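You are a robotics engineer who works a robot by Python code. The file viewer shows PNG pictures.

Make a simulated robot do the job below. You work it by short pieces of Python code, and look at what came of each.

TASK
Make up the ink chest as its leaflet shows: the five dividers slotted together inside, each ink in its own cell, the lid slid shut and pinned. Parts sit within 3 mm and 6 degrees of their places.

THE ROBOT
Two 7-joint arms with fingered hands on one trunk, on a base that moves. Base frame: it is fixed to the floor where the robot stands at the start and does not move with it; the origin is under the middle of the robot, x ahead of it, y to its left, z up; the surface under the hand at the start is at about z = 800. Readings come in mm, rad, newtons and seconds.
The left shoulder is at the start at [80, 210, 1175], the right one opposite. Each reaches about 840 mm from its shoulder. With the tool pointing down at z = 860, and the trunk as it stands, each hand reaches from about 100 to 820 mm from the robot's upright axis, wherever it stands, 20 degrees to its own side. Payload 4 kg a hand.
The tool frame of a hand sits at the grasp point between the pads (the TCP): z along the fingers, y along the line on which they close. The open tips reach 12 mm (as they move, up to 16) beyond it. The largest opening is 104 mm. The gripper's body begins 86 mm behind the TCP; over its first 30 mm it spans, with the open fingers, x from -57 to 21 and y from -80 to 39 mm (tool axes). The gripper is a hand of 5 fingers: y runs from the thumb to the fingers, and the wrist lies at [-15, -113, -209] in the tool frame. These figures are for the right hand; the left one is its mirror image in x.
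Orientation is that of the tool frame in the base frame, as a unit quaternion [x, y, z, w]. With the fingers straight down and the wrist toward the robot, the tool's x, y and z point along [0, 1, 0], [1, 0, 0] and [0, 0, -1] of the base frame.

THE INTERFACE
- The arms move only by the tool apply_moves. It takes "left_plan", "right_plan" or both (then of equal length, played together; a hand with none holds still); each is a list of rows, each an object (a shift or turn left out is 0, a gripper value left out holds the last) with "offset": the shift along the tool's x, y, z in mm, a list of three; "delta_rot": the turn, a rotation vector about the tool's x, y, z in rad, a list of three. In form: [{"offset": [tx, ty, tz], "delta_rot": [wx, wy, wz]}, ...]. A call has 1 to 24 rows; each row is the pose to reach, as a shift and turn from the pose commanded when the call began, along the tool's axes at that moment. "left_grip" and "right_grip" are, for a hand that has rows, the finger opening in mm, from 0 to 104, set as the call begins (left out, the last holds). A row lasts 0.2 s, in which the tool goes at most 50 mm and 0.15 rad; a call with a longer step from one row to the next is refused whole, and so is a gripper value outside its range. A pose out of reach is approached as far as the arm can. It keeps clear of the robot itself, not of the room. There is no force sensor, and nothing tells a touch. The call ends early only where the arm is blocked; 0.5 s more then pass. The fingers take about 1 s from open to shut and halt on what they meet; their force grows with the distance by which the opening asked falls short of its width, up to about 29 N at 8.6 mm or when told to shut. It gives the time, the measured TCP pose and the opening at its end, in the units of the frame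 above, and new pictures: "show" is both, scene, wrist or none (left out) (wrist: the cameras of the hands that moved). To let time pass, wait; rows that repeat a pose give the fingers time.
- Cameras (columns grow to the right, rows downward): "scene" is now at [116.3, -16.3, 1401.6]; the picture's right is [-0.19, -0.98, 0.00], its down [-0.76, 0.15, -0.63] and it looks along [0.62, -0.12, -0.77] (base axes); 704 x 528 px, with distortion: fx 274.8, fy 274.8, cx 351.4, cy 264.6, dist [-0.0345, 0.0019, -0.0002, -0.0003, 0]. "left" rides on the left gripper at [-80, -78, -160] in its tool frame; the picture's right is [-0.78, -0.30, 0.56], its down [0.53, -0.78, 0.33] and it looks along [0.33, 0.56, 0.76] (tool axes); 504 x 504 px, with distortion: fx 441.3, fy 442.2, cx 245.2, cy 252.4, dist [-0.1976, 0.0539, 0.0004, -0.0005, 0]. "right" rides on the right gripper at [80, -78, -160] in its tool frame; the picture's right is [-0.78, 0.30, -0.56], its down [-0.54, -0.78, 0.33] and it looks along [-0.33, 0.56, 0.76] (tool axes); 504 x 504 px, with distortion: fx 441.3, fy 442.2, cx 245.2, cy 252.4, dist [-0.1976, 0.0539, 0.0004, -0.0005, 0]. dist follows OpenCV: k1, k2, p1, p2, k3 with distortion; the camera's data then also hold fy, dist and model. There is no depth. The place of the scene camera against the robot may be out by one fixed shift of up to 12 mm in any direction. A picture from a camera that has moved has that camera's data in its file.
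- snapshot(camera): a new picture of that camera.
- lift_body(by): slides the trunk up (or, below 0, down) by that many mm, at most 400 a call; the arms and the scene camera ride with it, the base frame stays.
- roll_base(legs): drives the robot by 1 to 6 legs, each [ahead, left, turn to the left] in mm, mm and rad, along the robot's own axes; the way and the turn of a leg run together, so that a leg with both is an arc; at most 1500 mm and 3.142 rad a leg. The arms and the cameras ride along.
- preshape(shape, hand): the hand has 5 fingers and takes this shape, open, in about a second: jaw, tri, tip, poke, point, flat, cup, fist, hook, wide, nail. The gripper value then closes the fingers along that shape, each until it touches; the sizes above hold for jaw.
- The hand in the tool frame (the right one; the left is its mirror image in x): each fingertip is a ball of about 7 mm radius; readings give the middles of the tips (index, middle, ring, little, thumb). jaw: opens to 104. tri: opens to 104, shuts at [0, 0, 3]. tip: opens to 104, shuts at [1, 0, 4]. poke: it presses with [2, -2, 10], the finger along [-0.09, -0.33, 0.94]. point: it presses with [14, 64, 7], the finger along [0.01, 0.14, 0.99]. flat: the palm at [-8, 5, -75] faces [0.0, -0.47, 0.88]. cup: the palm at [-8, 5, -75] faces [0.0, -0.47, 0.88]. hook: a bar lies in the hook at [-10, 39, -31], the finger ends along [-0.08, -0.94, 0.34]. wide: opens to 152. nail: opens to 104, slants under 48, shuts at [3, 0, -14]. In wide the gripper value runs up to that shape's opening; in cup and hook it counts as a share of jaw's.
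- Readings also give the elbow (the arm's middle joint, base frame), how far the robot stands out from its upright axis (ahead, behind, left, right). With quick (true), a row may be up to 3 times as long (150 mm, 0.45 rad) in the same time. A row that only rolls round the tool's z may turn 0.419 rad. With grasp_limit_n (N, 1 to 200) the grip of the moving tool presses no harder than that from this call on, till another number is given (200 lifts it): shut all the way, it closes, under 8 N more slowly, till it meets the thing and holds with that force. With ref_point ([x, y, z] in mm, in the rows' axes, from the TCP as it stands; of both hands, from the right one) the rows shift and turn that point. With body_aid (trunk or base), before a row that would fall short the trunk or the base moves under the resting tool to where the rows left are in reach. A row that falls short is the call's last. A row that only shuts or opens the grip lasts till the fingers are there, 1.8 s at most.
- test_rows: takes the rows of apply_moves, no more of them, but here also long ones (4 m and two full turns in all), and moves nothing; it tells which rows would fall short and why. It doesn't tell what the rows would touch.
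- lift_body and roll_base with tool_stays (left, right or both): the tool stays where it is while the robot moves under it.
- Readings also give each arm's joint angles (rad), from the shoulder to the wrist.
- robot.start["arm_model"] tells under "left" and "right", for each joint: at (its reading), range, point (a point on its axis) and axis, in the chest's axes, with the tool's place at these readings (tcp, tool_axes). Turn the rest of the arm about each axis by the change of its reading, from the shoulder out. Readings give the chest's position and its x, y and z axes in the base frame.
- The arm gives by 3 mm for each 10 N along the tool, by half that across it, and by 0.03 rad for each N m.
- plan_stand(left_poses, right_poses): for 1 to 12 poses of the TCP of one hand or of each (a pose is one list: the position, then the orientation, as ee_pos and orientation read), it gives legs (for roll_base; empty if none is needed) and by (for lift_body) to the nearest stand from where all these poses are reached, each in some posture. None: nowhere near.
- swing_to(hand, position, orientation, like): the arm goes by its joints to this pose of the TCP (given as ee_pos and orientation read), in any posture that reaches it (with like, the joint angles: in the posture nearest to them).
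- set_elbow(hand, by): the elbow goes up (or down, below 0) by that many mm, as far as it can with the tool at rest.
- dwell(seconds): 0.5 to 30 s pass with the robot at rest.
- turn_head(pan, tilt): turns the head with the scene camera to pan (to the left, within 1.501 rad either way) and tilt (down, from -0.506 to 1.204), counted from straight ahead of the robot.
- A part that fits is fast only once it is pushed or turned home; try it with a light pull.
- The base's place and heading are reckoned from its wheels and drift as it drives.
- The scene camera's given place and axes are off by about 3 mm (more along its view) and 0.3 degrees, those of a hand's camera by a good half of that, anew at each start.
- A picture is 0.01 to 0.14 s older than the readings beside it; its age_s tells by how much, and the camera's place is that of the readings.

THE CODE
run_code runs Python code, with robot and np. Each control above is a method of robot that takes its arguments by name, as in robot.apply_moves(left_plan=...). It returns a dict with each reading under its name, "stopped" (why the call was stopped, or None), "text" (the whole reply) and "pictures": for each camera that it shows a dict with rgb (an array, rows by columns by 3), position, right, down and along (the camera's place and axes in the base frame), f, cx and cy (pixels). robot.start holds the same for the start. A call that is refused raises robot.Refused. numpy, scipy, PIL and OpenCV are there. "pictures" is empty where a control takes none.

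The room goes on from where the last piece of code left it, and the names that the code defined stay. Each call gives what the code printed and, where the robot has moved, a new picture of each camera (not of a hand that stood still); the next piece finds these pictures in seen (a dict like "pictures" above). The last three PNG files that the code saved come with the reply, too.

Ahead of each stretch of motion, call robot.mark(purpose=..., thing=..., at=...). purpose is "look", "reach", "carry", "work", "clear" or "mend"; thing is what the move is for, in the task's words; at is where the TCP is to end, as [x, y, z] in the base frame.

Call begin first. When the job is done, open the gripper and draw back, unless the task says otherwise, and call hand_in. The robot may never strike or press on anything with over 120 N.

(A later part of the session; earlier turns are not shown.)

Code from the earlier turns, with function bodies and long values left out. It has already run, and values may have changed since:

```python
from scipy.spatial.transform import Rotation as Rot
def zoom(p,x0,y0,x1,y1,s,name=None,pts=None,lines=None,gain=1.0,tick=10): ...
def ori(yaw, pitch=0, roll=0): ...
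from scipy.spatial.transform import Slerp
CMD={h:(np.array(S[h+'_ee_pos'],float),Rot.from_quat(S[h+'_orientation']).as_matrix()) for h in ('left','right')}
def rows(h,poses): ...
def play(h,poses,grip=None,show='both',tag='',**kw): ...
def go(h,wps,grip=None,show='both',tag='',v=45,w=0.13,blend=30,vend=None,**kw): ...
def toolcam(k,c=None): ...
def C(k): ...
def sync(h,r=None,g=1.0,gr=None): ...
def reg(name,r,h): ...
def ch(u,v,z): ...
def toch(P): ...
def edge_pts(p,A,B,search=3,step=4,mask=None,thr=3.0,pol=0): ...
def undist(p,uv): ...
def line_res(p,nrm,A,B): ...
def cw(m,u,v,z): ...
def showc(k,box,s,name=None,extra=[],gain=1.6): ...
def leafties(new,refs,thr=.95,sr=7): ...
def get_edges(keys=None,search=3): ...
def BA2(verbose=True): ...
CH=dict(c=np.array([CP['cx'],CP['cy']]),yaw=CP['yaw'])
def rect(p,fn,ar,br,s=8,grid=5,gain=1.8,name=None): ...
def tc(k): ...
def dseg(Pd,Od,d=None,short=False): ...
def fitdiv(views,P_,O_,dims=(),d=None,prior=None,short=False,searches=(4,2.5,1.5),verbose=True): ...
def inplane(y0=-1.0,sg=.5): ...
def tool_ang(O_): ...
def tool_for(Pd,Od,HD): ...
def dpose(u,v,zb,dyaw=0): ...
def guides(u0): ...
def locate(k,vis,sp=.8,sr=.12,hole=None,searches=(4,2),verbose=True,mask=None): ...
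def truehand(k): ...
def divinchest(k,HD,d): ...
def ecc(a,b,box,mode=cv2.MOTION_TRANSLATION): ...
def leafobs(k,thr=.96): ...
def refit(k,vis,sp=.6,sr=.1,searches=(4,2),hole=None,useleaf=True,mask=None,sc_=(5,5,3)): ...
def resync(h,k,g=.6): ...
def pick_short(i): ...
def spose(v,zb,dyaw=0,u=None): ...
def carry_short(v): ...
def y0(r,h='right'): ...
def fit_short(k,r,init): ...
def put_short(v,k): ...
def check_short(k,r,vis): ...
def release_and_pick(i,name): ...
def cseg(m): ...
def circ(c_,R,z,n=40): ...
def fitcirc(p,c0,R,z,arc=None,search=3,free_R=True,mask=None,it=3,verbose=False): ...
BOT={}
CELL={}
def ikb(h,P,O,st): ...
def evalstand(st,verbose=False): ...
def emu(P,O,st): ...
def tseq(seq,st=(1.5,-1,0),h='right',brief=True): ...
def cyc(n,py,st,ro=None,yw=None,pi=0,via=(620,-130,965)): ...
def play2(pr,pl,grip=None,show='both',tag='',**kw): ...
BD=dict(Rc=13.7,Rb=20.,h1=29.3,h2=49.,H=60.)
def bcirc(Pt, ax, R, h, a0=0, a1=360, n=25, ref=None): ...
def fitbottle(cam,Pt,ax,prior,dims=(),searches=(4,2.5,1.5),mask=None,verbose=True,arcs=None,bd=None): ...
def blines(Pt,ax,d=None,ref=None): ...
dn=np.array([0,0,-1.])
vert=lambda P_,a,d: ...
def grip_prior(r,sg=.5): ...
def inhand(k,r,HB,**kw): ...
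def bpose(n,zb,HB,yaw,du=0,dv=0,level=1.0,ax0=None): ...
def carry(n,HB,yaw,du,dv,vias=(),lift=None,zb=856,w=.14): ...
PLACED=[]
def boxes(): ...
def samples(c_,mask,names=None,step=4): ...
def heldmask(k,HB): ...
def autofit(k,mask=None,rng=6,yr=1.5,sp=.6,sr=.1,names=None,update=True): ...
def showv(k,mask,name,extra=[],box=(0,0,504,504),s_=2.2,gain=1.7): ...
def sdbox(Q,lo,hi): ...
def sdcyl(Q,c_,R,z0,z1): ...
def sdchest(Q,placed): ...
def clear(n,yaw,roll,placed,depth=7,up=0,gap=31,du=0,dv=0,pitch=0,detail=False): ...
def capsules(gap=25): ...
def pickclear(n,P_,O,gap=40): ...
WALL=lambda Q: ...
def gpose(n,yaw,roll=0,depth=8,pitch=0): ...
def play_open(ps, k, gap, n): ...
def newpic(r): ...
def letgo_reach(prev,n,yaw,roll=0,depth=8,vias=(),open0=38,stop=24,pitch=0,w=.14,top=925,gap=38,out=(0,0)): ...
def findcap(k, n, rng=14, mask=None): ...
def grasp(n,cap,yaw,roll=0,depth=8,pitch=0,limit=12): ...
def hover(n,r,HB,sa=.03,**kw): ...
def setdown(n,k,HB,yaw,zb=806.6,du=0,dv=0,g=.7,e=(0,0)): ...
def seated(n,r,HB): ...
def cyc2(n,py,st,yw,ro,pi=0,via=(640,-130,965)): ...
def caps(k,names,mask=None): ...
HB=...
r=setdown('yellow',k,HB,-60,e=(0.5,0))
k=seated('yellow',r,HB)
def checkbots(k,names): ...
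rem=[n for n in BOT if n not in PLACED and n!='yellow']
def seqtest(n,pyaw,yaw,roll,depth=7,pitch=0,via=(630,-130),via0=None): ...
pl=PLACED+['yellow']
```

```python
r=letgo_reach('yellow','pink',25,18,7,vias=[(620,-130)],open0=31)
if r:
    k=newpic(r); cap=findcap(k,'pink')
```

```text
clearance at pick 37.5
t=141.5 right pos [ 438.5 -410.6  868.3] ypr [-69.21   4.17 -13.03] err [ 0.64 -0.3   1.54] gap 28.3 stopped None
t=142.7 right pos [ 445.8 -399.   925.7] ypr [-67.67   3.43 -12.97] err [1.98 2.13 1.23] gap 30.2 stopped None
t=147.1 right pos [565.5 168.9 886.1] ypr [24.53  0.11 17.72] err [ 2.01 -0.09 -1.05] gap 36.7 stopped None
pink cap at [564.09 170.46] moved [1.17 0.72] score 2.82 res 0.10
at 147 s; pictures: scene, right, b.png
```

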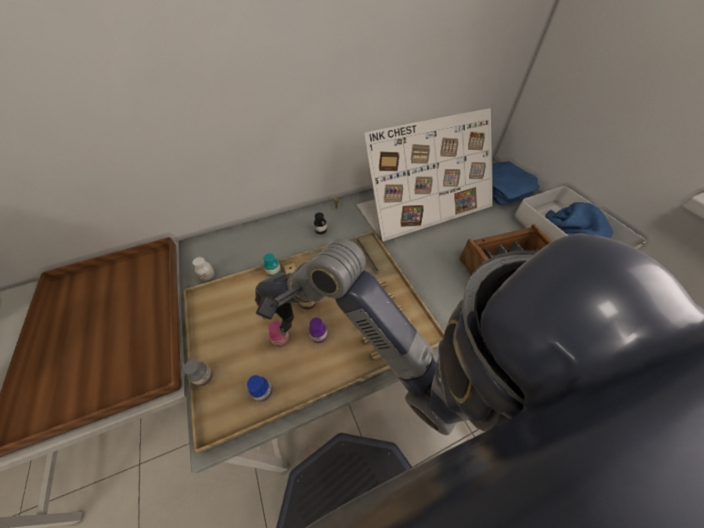

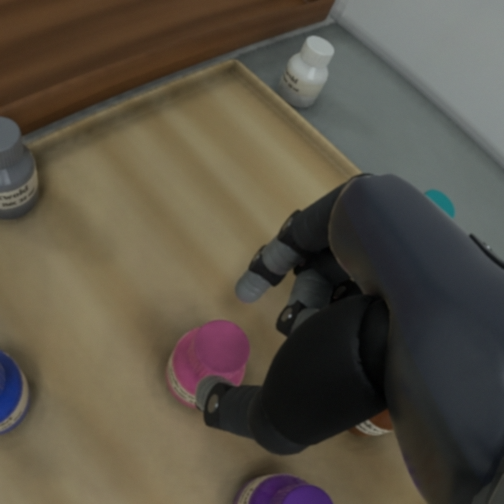

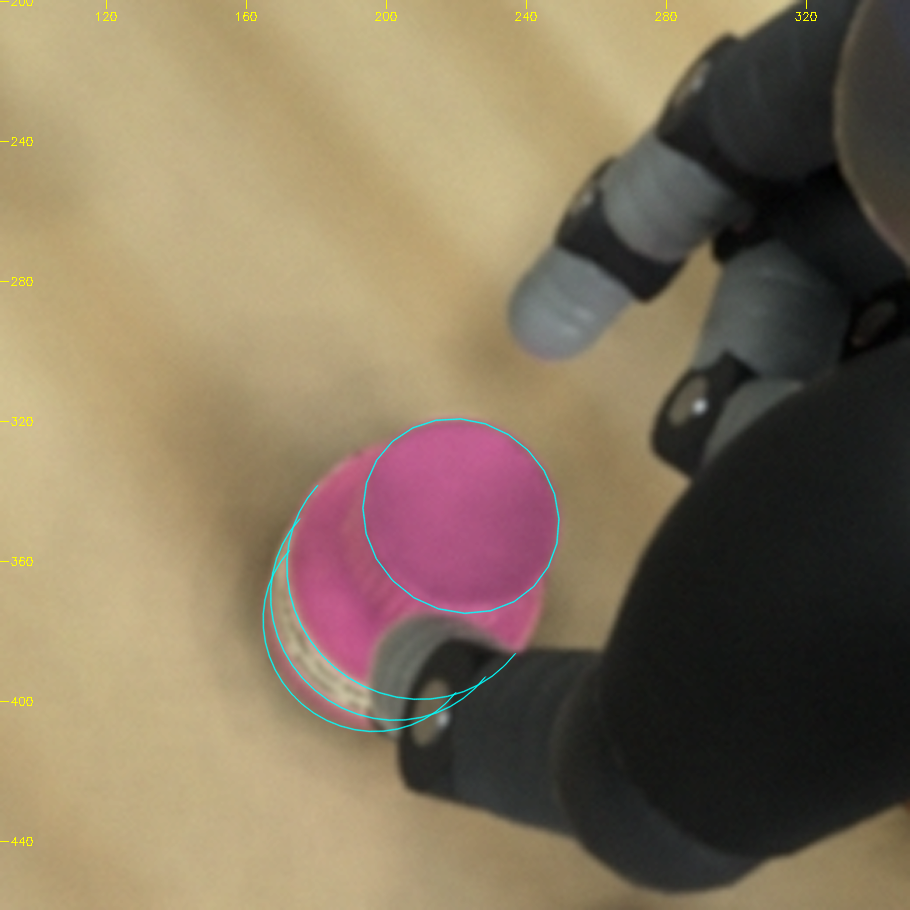

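```python
r,k,HB=grasp('pink',cap,25,18,7)
print(r['right_gap'] if 'right_gap' in r else '')
```

```text
t=147.9 right pos [564.4 169.4 864.7] ypr [25.24 -0.1  17.79] err [-0.26 -0.3   1.55] gap 36.7 stopped None
t=149.2 right pos [564.2 169.9 864.4] ypr [25.14 -0.06 17.68] err [-0.46  0.2   1.25] gap 22.8 stopped None
[[1.3, 17.3, 2.8], [-8.1, -2.5, -51.2], [-25.2, -7.1, -59.3], [-36.4, -8.8, -65.6], [-0.4, -18.8, 2.7]]
None -0.16/0.26(26) h1 0.32/0.25(5) h2 -0.34/0.50(6) sd [0.25 0.24 0.48 0.36 0.39]
expected [ 1.41  0.13 -2.6 ] [-0.3   0.    0.95] fit [ 2.43 -0.92 -1.63] [-0.29  0.04  0.96]
at 149 s; pictures: scene, right, b.png
```

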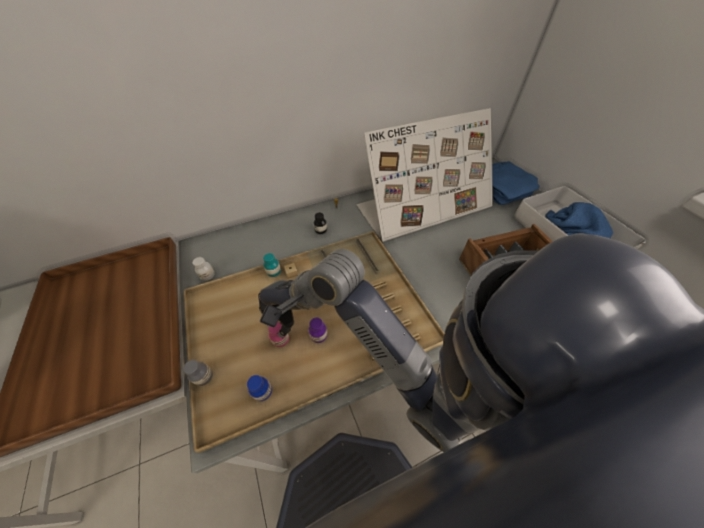

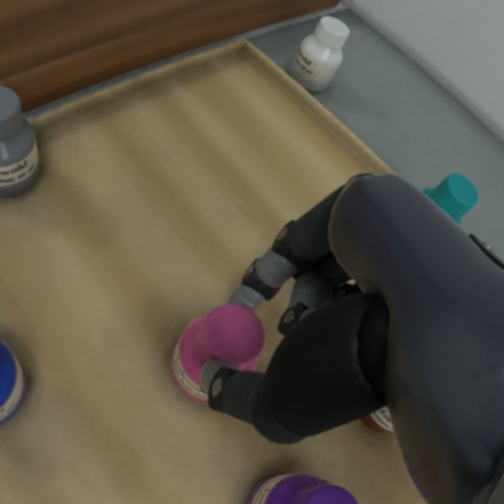

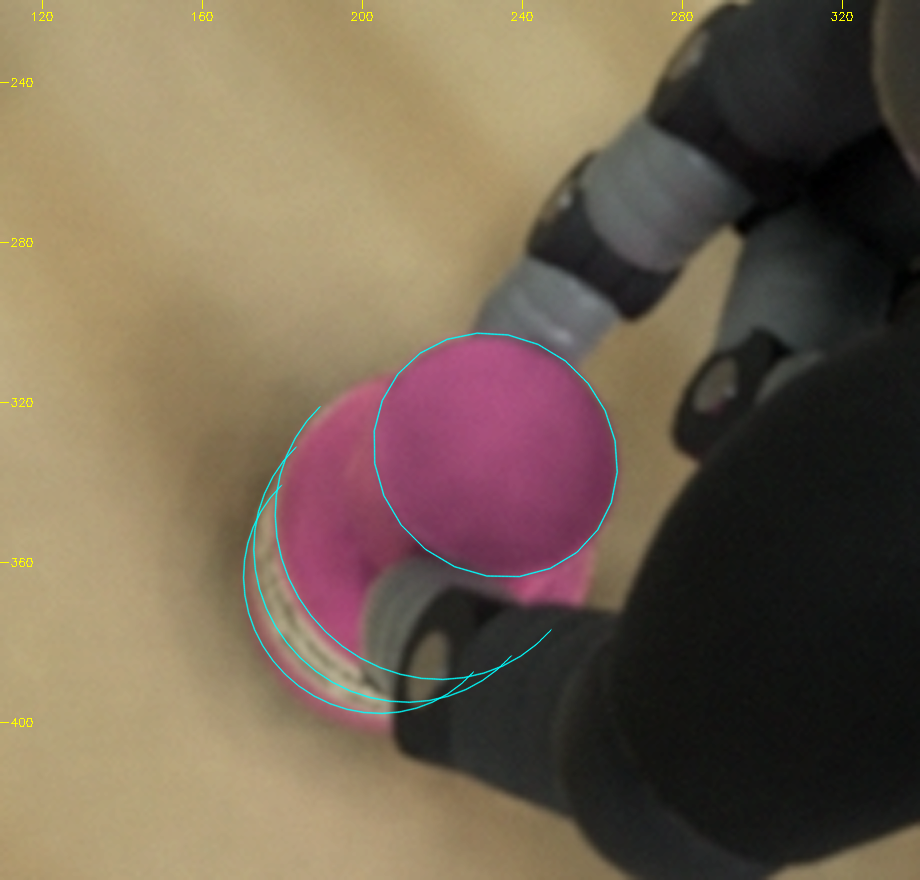

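```python
print(BD)
p,O=truehand(k); HBe=(O.T@(BOT['pink']-p),O.T@dn)
o=fitbottle(tc(k),HBe[0],HBe[1],lambda P_,a,d:grip_prior(r)(P_,a,d)+list((a-HBe[1])/.002)+[((P_-HBe[0])@HBe[1])/.7],arcs=[('Rc',None,-180,180)])
print(o[:2])
zoom(tc(k),140,270,300,430,6,'b.png',lines=blines(o[0],o[1],ref=toolcam('R')['position']),gain=1.6,tick=40)
```

```text
{'Rc': 13.7, 'Rb': 19.65, 'h1': 28.6, 'h2': 46.1, 'H': 62.5}
None -0.08/0.21(27) sd [0.26 0.25 0.48 0.11 0.11]
(array([ 2.36, -0.89, -1.66]), array([-0.3 ,  0.  ,  0.95]))
at 149 s; pictures: b.png
```

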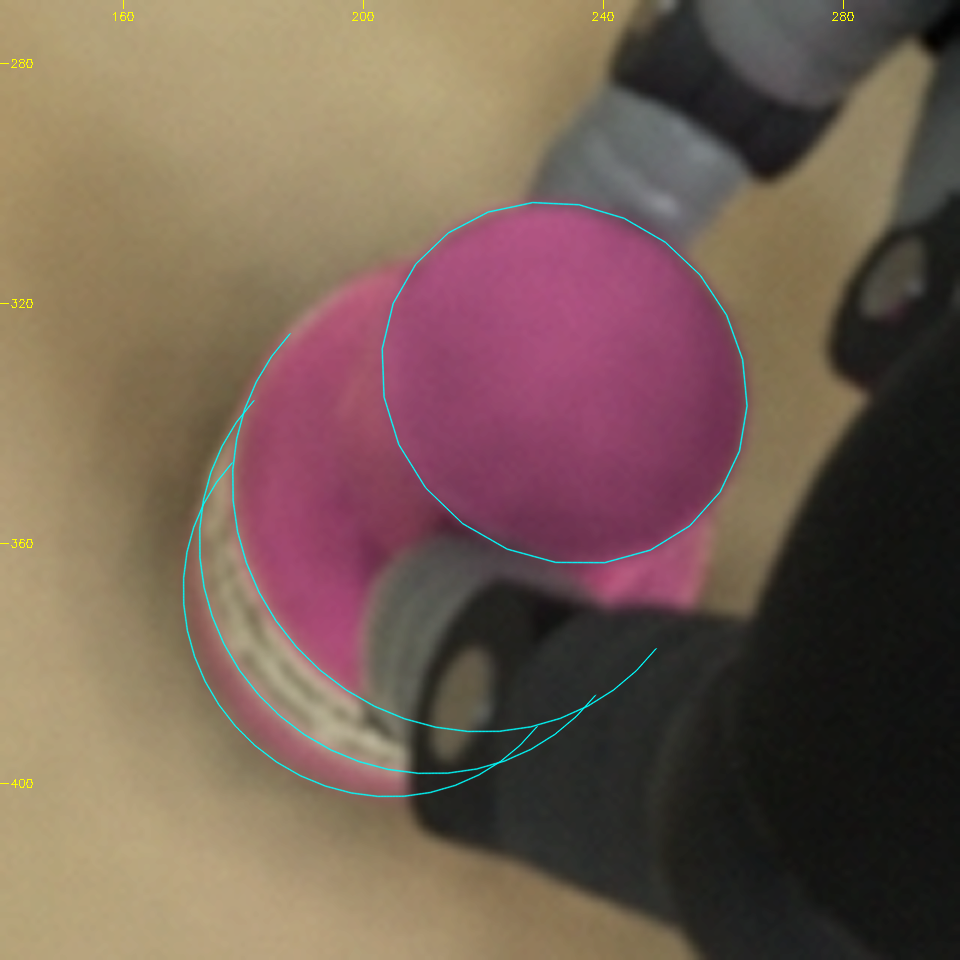

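```python
HB=o[:2]
def hover(n,r,HB,sa=.02,se=(2,1.5),**kw):
    k=newpic(r); a0=HB[1]; pr0=grip_prior(r)
    o=fitbottle(tc(k),HB[0],HB[1],lambda P_,a,d:pr0(P_,a,d)+list((a-a0)/sa)+[((P_-HB[0])@a0)/1.],searches=se); print('in hand',o[0],o[1],'turned %.1f'%np.degrees(np.arccos(min(1,o[1]@a0)))); HB=o[:2]
    mk=heldmask(k,HB); p,O=autofit(k,mk,**kw)
    bot=toch(p+O@(HB[0]+HB[1]*BD['H'])); tp=toch(p+O@HB[0]); print('bottom off cell',bot[:2]-CELL[n],'z %.1f'%bot[2],'top off',tp[:2]-CELL[n])
    showv(k,mk,'a.png',extra=[(l,(0,255,0)) for l in blines(p+O@HB[0],O@HB[1],ref=C(k)['position'])])
    zoom(tc(k),110,260,310,430,4.5,'b.png',lines=blines(o[0],o[1],ref=toolcam('R')['position']),gain=1.6,tick=40)
    return k,HB
r=carry('pink',HB,25,0,-4,vias=[(600,-130)])
if r: k,HB=hover('pink',r,HB)
```

```text
t=154.0 right pos [ 494.7 -380.4  915.9] ypr [16.   -0.3  17.78] err [ 0.21 -1.51 -0.3 ] gap 22.7 stopped None
None 0.00/0.17(26) h1 -0.08/0.31(5) h2 0.00/0.36(6) sd [0.28 0.26 0.53 0.28 0.32]
in hand [ 2.16 -1.42 -2.43] [-0.3   0.    0.95] turned 0.4
R42 score 11.7 (next 9.7) n 244 med|e| 0.36 dp [-0.15  0.26  0.45  0.12  0.03  0.02] chest moved [-1.03  1.03 -0.17]
bottom off cell [ 1.24 -6.23] z 856.0 top off [ 1.45 -6.69]
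at 154 s; pictures: scene, right, a.png, b.png
```

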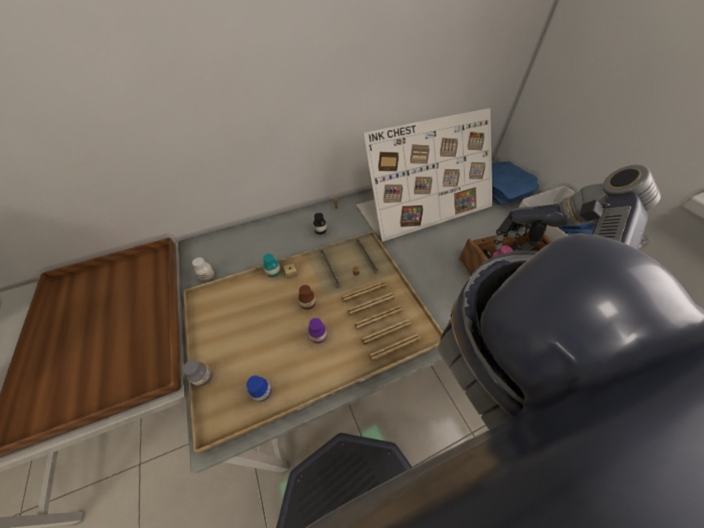

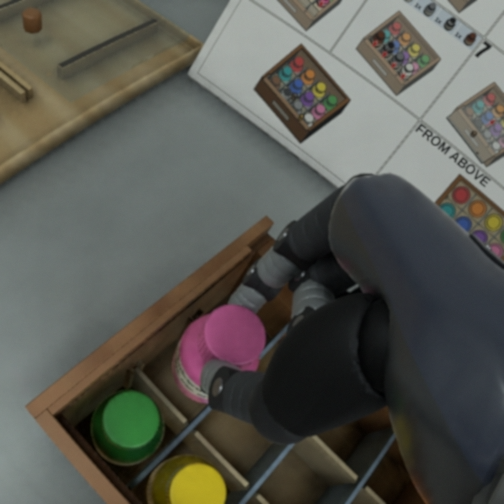

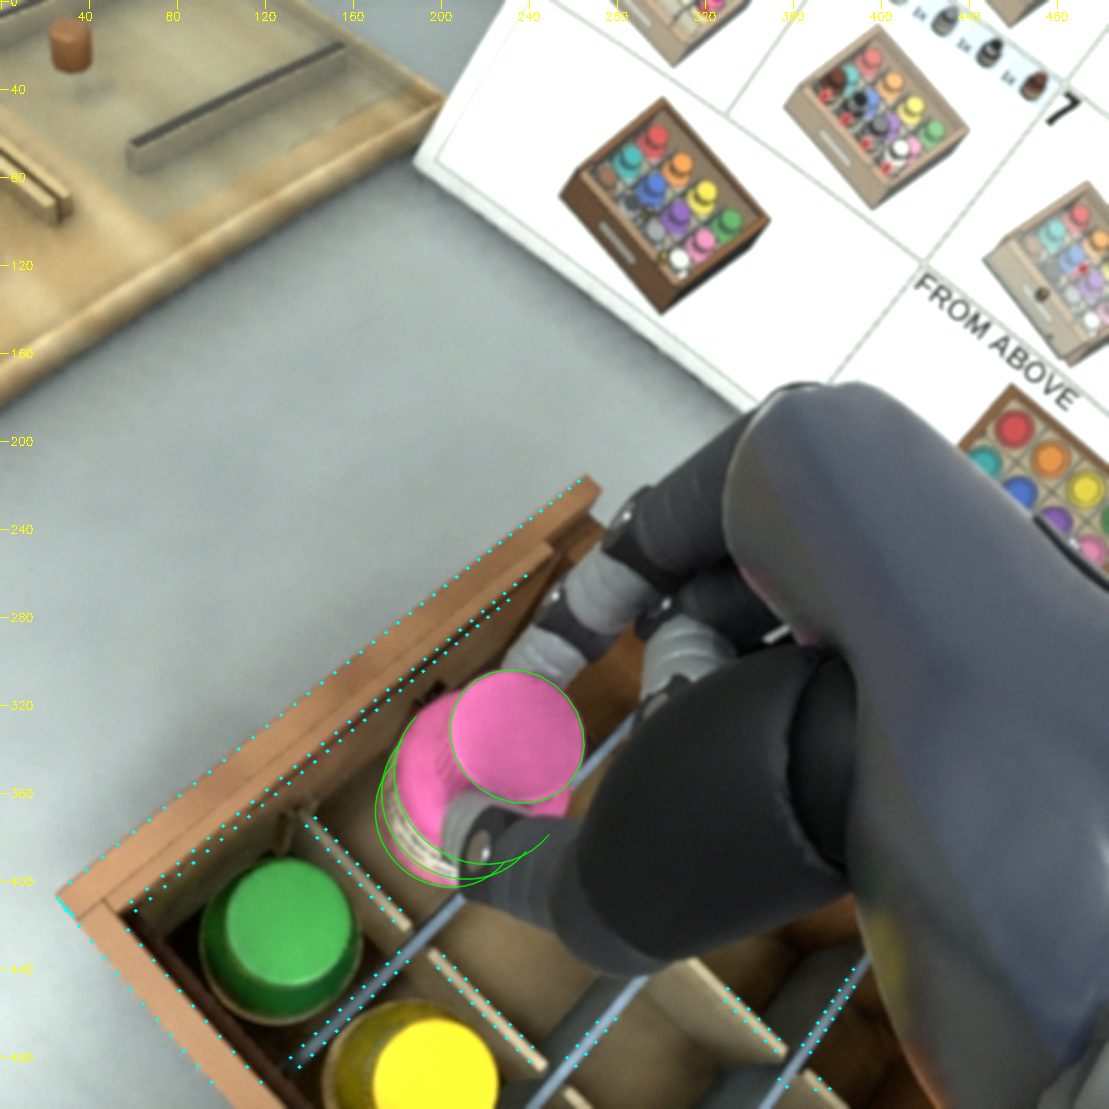

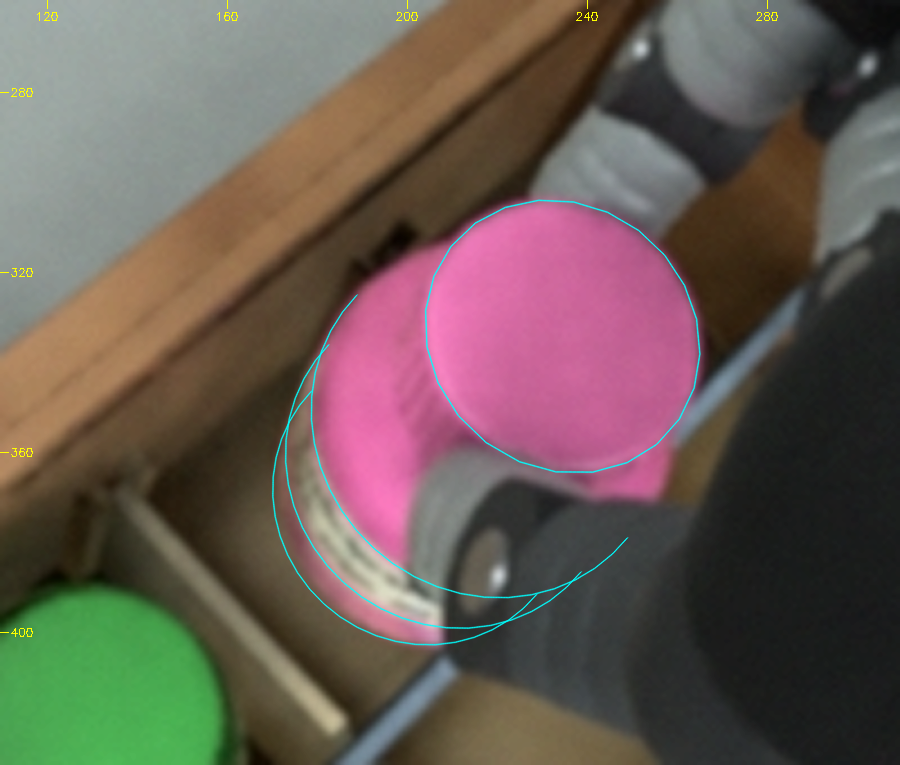

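```python
r=setdown('pink',k,HB,25,e=(0,0))
k=seated('pink',r,HB); caps(k,['green','yellow'],heldmask(k,HB))
```

```text
t=155.6 right pos [ 494.9 -372.9  866.7] ypr [15.96 -0.   17.58] err [0.24 0.51 0.57] gap 22.7 stopped None
R43 score 11.1 (next 8.8) n 242 med|e| 0.35 dp [-0.26  0.42  0.72  0.24  0.06  0.05] chest moved [ 0.73 -0.16 -0.01]
cap top off cell [-0.17  0.98] z 869.3 in hand [ 2.23 -1.61 -2.63]
{'green': [0.5, -0.4, np.float64(0.13)], 'yellow': [-0.6, -0.1, np.float64(0.06)]}
at 156 s; pictures: scene, right, a.png
```

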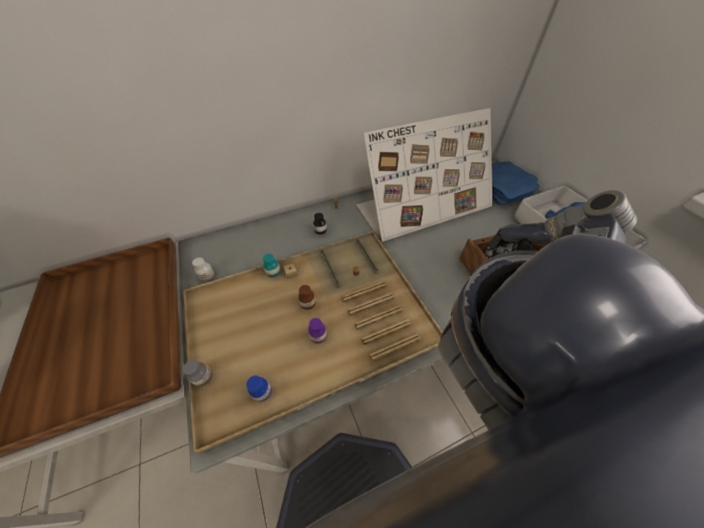

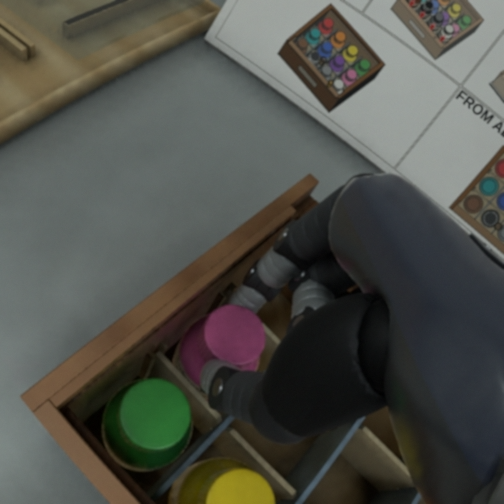

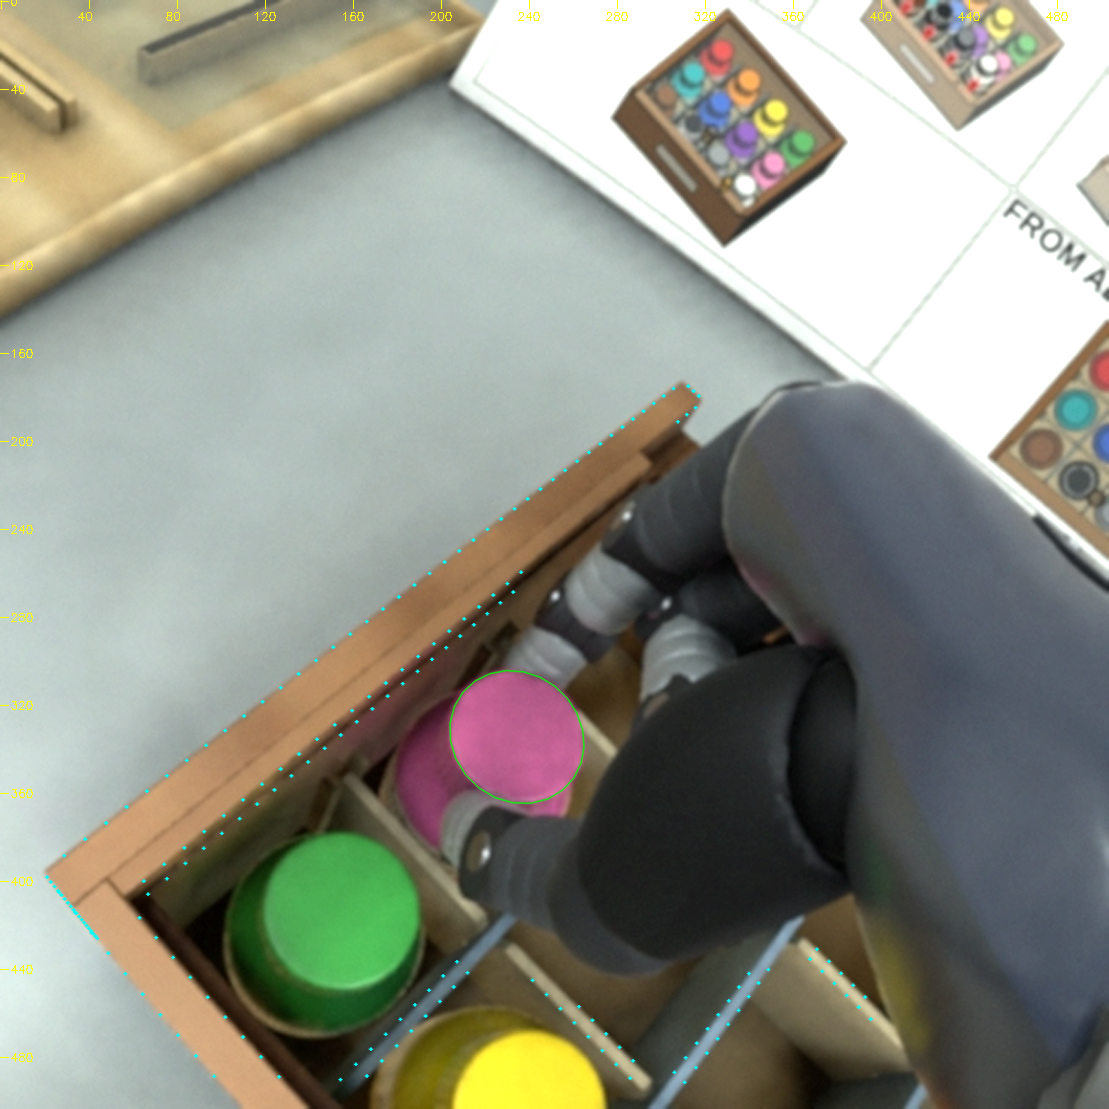

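```python
pl=PLACED+['pink']
for n in ('purple','blue','teal'):
    print(n)
    for yaw in (-55,-45,-35,-25,-15,25,35,45):
        print(' ',yaw,[(ro,float(round(clear(n,yaw,ro,pl,depth=6,gap=34),1))) for ro in (-20,-12,0,12)])
    pl=pl+[n]
for yaw,ro in ((45,0),(35,0),(-45,0),(-35,0)):
    for py in (40,20,0): print(yaw,ro,py,seqtest('purple',py,yaw,ro,via=(590,-150)))
```

```text
purple
  -55 [(-20, 1.8), (-12, 3.4), (0, 5.6), (12, 7.4)]
  -45 [(-20, 6.1), (-12, 8.0), (0, 8.7), (12, 8.0)]
  -35 [(-20, 8.3), (-12, 7.4), (0, 5.6), (12, 3.4)]
  -25 [(-20, 4.0), (-12, 3.0), (0, 1.5), (12, -0.2)]
  -15 [(-20, 0.0), (-12, -0.6), (0, -1.6), (12, -2.7)]
  25 [(-20, -1.4), (-12, -0.2), (0, 1.5), (12, 3.0)]
  35 [(-20, 1.8), (-12, 3.4), (0, 5.6), (12, 7.4)]
  45 [(-20, 6.1), (-12, 8.0), (0, 8.7), (12, 8.7)]
blue
  -55 [(-20, 1.8), (-12, 3.4), (0, 5.6), (12, 7.4)]
  -45 [(-20, 6.1), (-12, 8.0), (0, 8.7), (12, 8.0)]
  -35 [(-20, 8.3), (-12, 7.4), (0, 5.6), (12, 3.4)]
  -25 [(-20, 4.0), (-12, 3.0), (0, 1.5), (12, -0.2)]
  -15 [(-20, 0.0), (-12, -0.6), (0, -1.6), (12, -2.7)]
  25 [(-20, -1.4), (-12, -0.2), (0, 1.5), (12, 3.0)]
  35 [(-20, 1.8), (-12, 3.4), (0, 5.6), (12, 7.4)]
  45 [(-20, 6.1), (-12, 8.0), (0, 8.7), (12, 8.7)]
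teal
  -55 [(-20, -10.0), (-12, -11.3), (0, -13.1), (12, -13.4)]
  -45 [(-20, -5.4), (-12, -7.1), (0, -9.8), (12, -11.7)]
  -35 [(-20, -0.7), (-12, -1.9), (0, -5.3), (12, -8.5)]
  -25 [(-20, 4.0), (-12, 3.0), (0, 0.1), (12, -4.3)]
  -15 [(-20, 0.0), (-12, -0.6), (0, -1.6), (12, -2.7)]
  25 [(-20, -1.4), (-12, -0.2), (0, -1.9), (12, -6.2)]
  35 [(-20, -1.3), (-12, -3.3), (0, -7.1), (12, -10.3)]
  45 [(-20, -6.3), (-12, -8.3), (0, -10.6), (12, -13.1)]
45 0 40 (36.6, 'every row is in reach')
45 0 20 (40.4, 'every row is in reach')
45 0 0 (34.9, 'every row is in reach')
35 0 40 (36.6, 'every row is in reach')
35 0 20 (40.4, 'every row is in reach')
35 0 0 (34.9, 'every row is in reach')
-45 0 40 (36.6, 'every row is in reach')
-45 0 20 (40.4, 'every row is in reach')
-45 0 0 (34.9, 'every row is in reach')
-35 0 40 (36.6, 'every row is in reach')
-35 0 20 (40.4, 'every row is in reach')
-35 0 0 (34.9, 'every row is in reach')
at 156 s; pictures: scene
```

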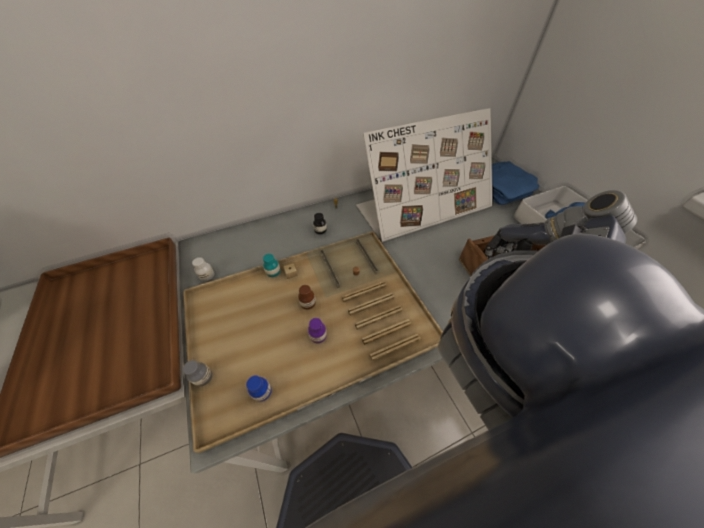

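```python
r=letgo_reach('pink','purple',20,0,7.5,vias=[(560,-150)],open0=32)
if r:
    k=newpic(r); cap=findcap(k,'purple')
```

```text
clearance at pick 40.3
t=156.9 right pos [ 495.  -372.7  867.1] ypr [16.04 -0.08 17.5 ] err [0.34 0.71 0.97] gap 31.7 stopped None
t=158.1 right pos [ 498.1 -359.   925.8] ypr [15.92  0.11 16.65] err [-0.5   0.96  0.69] gap 31.7 stopped None
t=161.0 right pos [535.3  91.4 888.1] ypr [20.11 -0.    0.  ] err [0.66 2.54 1.3 ] gap 36.8 stopped None
purple cap at [536.09  89.36] moved [1.63 0.57] score 2.92 res 0.17
at 161 s; pictures: scene, right, b.png
```

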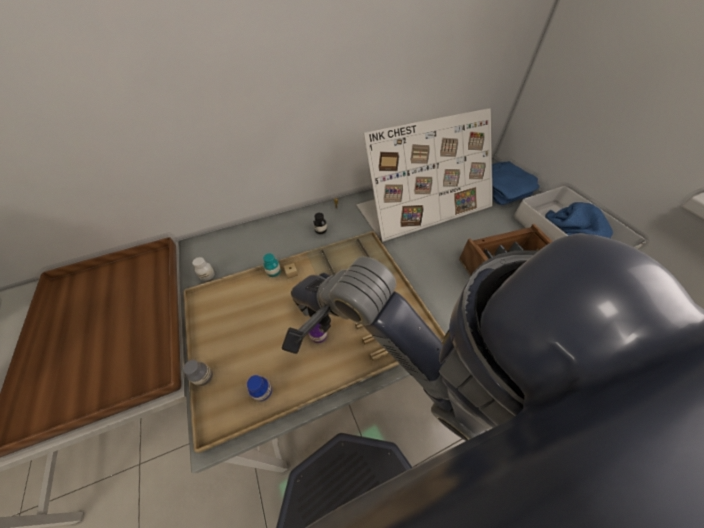

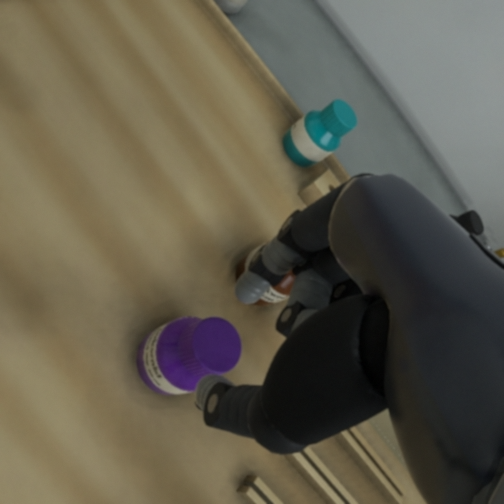

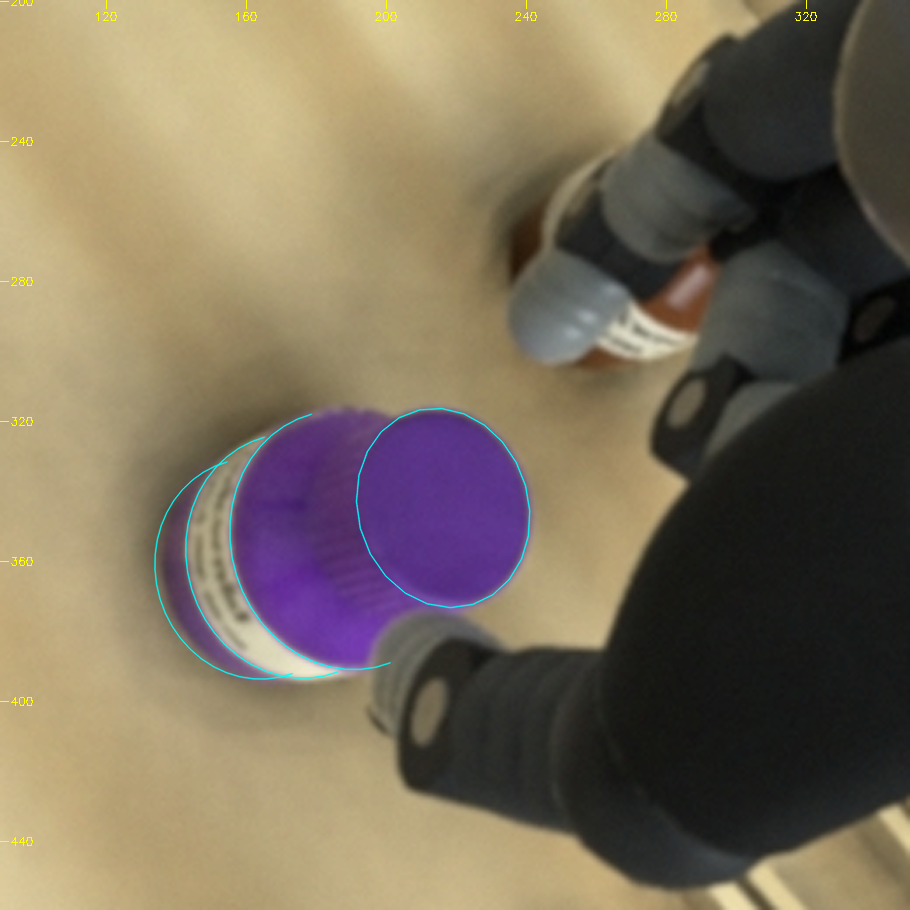

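```python
def grasp(n,cap,yaw,roll=0,depth=8,pitch=0,limit=12):
    BOT[n]=cap[0]; sync('right',g=.75,gr=.4)
    G,O=gpose(n,yaw,roll,depth,pitch)
    robot.mark(purpose='reach',thing=n+' ink',at=G.tolist())
    go('right',[(G,O,14)],show=None)
    r=play('right',[CMD['right']],grip=0,tag='grasp '+n,grasp_limit_n=limit); k=newpic(r); print(r['right_fingertips'])
    p,O=truehand(k); HB=(O.T@(BOT[n]-p),O.T@dn)
    a0=HB[1]; pr0=grip_prior(r)
    o=fitbottle(tc(k),HB[0],HB[1],lambda P_,a,d:pr0(P_,a,d)+list((a-a0)/.002)+[((P_-HB[0])@a0)/.7],arcs=[('Rc',None,-180,180)],verbose=False)
    o=fitbottle(tc(k),o[0],o[1],lambda P_,a,d:pr0(P_,a,d)+list((a-a0)/.01)+[((P_-HB[0])@a0)/.7],searches=(2,1.5)); print('expected',HB[0],HB[1],'fit',o[0],o[1])
    zoom(tc(k),110,220,340,440,4,'c.png',lines=blines(o[0],o[1],ref=toolcam('R')['position']),gain=1.6,tick=40)
    return r,k,o[:2]
def gripok(r,HB):
    t=np.array(r['right_fingertips']); g=t[0,1]-t[4,1]; m=.5*(t[0]+t[4]); w=m-HB[0]; dep=w@HB[1]; w=w-HB[1]*dep
    print('tips apart %.1f depth %.1f off'%(g,dep),w); return 34.5<g<40 and dep>3 and np.linalg.norm(w)<3.5
r,k,HB=grasp('purple',cap,20,0,7.5)
if gripok(r,HB):
    r=carry('purple',HB,-45,0,0,vias=[(560,-150)])
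    if r: k,HB=hover('purple',r,HB)
```

```text
t=162.6 right pos [534.4  88.3 862.6] ypr [20.11 -0.    0.  ] err [-1.87 -1.13 -0.2 ] gap 36.8 stopped None
t=163.7 right pos [534.4  88.5 862.7] ypr [20.11 -0.    0.  ] err [-1.87 -0.93 -0.1 ] gap 21.7 stopped None
[[0.5, 16.8, 4.3], [-9.0, -3.8, -49.4], [-25.2, -7.0, -57.8], [-36.2, -8.1, -64.7], [0.4, -20.2, 2.6]]
None -0.22/0.43(16) h1 -0.04/0.18(4) h2 -0.01/0.09(10) sd [0.26 0.23 0.51 0.24 0.27]
expected [ 0.23  1.88 -4.6 ] [0. 0. 1.] fit [ 0.87 -0.83 -4.76] [ 0.01 -0.    1.  ]
tips apart 37.0 depth 8.2 off [-0.48 -0.84  0.  ]
t=168.6 right pos [ 485.7 -422.4  912.2] ypr [-54.11   0.04  -0.62] err [-0.2  -1.1  -1.55] gap 20.0 stopped None
None 0.06/0.44(22) h1 0.06/0.09(9) h2 -0.03/0.25(10) sd [0.26 0.25 0.52 0.29 0.29]
in hand [ 1.72 -1.94 -5.88] [0.   0.01 1.  ] turned 0.7
R46 score 10.9 (next 8.8) n 320 med|e| 0.34 dp [ 0.05 -0.03 -0.06  0.06  0.03  0.04] chest moved [0.42 0.83 0.15]
bottom off cell [-0.22 -1.58] z 855.7 top off [-0.23 -0.72]
at 169 s; pictures: scene, right, c.png, a.png, b.png
```

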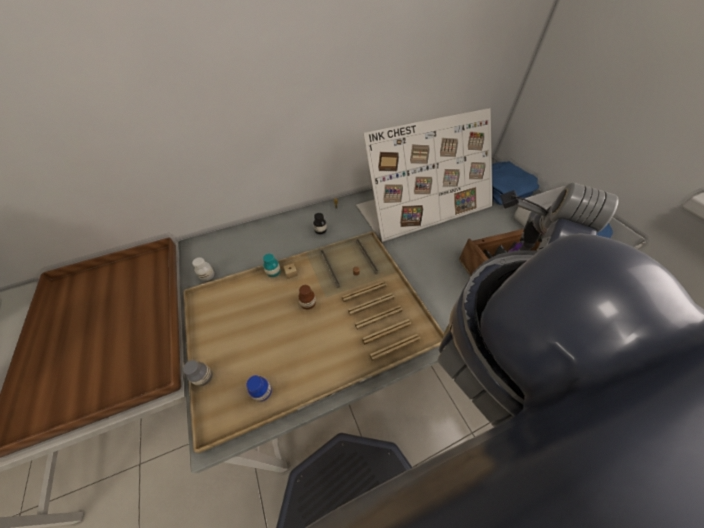

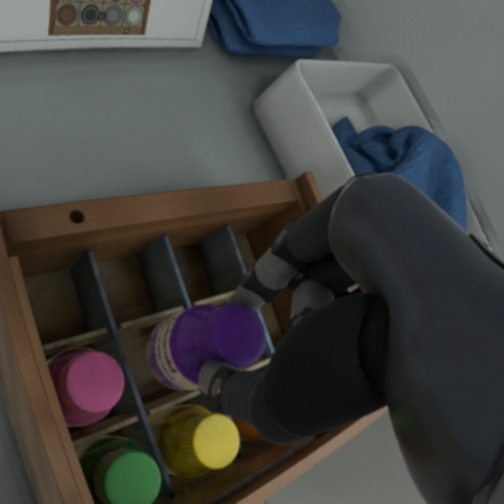

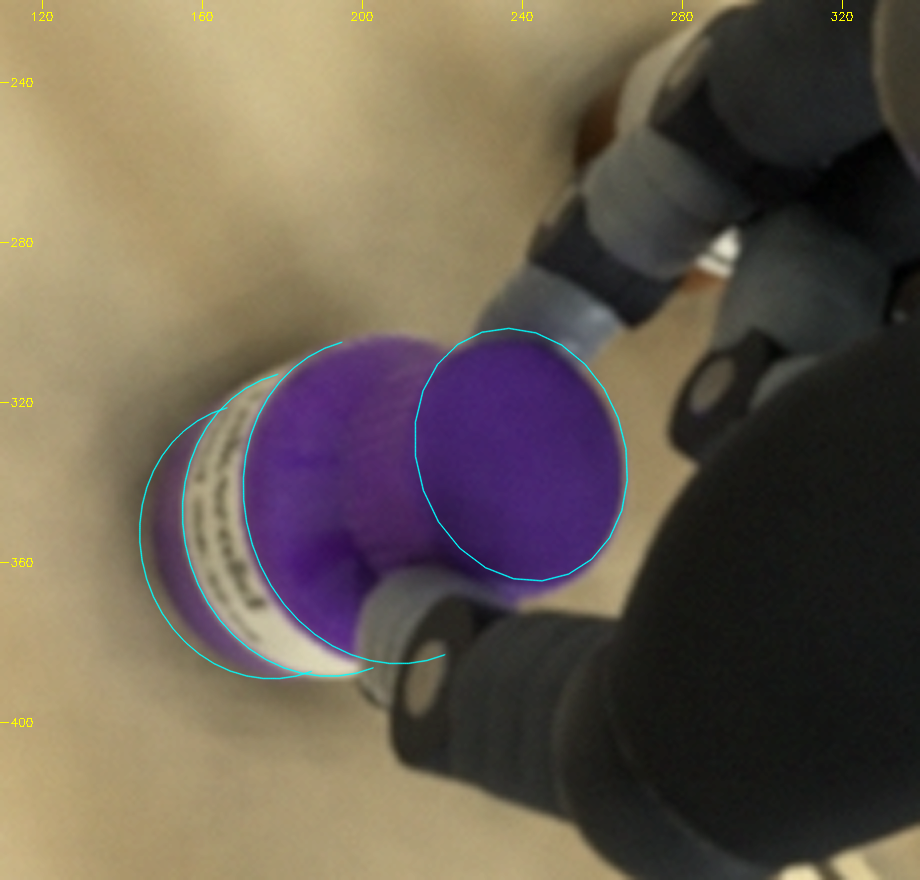

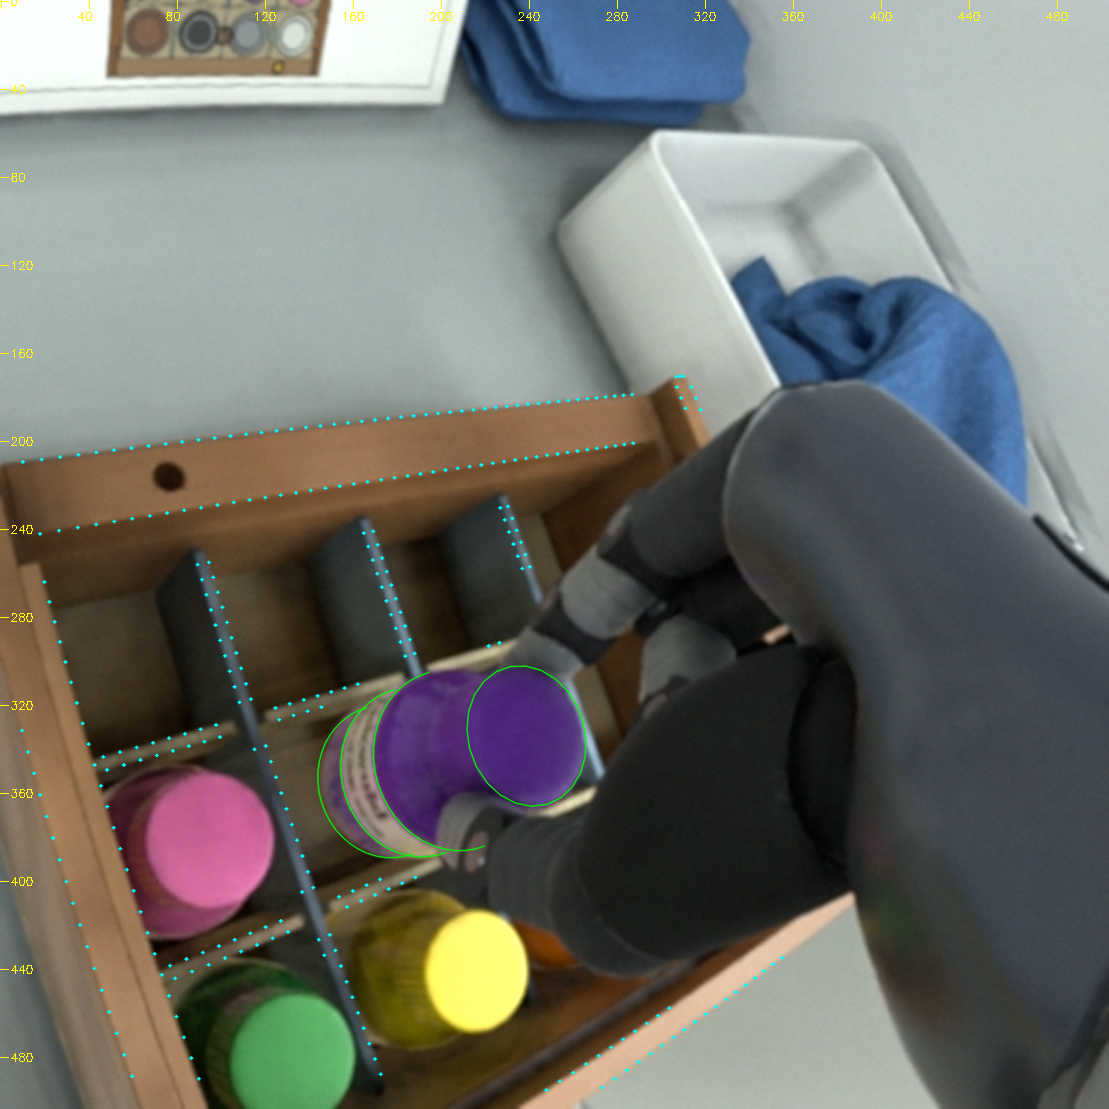

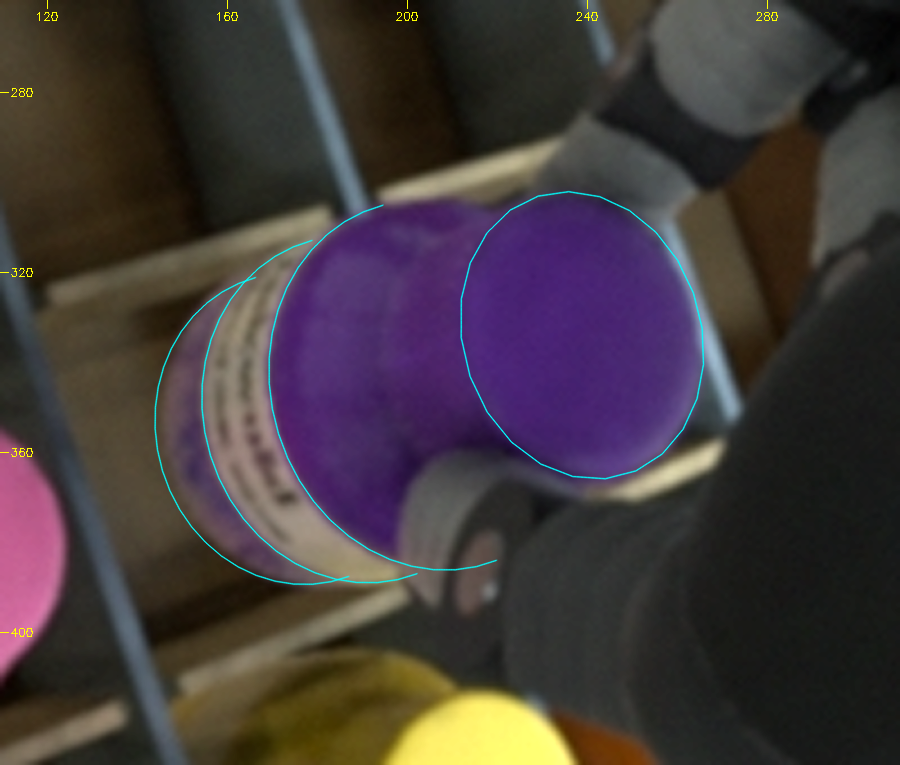

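```python
HB=(np.array([1.2,-1.45,-4.9]),HB[1])
r=setdown('purple',k,HB,-45)
k=seated('purple',r,HB); caps(k,['green','yellow','pink'],heldmask(k,HB))
for yaw,ro in ((-45,0),(-45,-8)):
    for py in (55,40,25): print(yaw,ro,py,seqtest('blue',py,yaw,ro,via=(580,-130)))
```

```text
t=170.2 right pos [ 486.5 -421.2  863.2] ypr [-54.    -0.25  -0.04] err [ 0.14 -0.11 -0.99] gap 20.0 stopped None
R47 score 11.4 (next 8.8) n 340 med|e| 0.39 dp [ 0.34 -0.2  -0.47  0.01 -0.01  0.01] chest moved [-0.47 -0.06  0.02]
cap top off cell [0.56 0.22] z 869.0 in hand [ 1.23 -1.63 -5.23]
{'green': [0.0, -0.1, np.float64(0.13)], 'yellow': [-0.1, 0.0, np.float64(0.1)], 'pink': [0.9, 0.6, np.float64(0.06)]}
-45 0 55 (72.9, 'every row is in reach')
-45 0 40 (73.3, 'every row is in reach')
-45 0 25 (77.5, 'every row is in reach')
-45 -8 55 (73.2, 'every row is in reach')
-45 -8 40 (72.0, 'every row is in reach')
-45 -8 25 (74.7, 'every row is in reach')
at 170 s; pictures: scene, right, a.png
```

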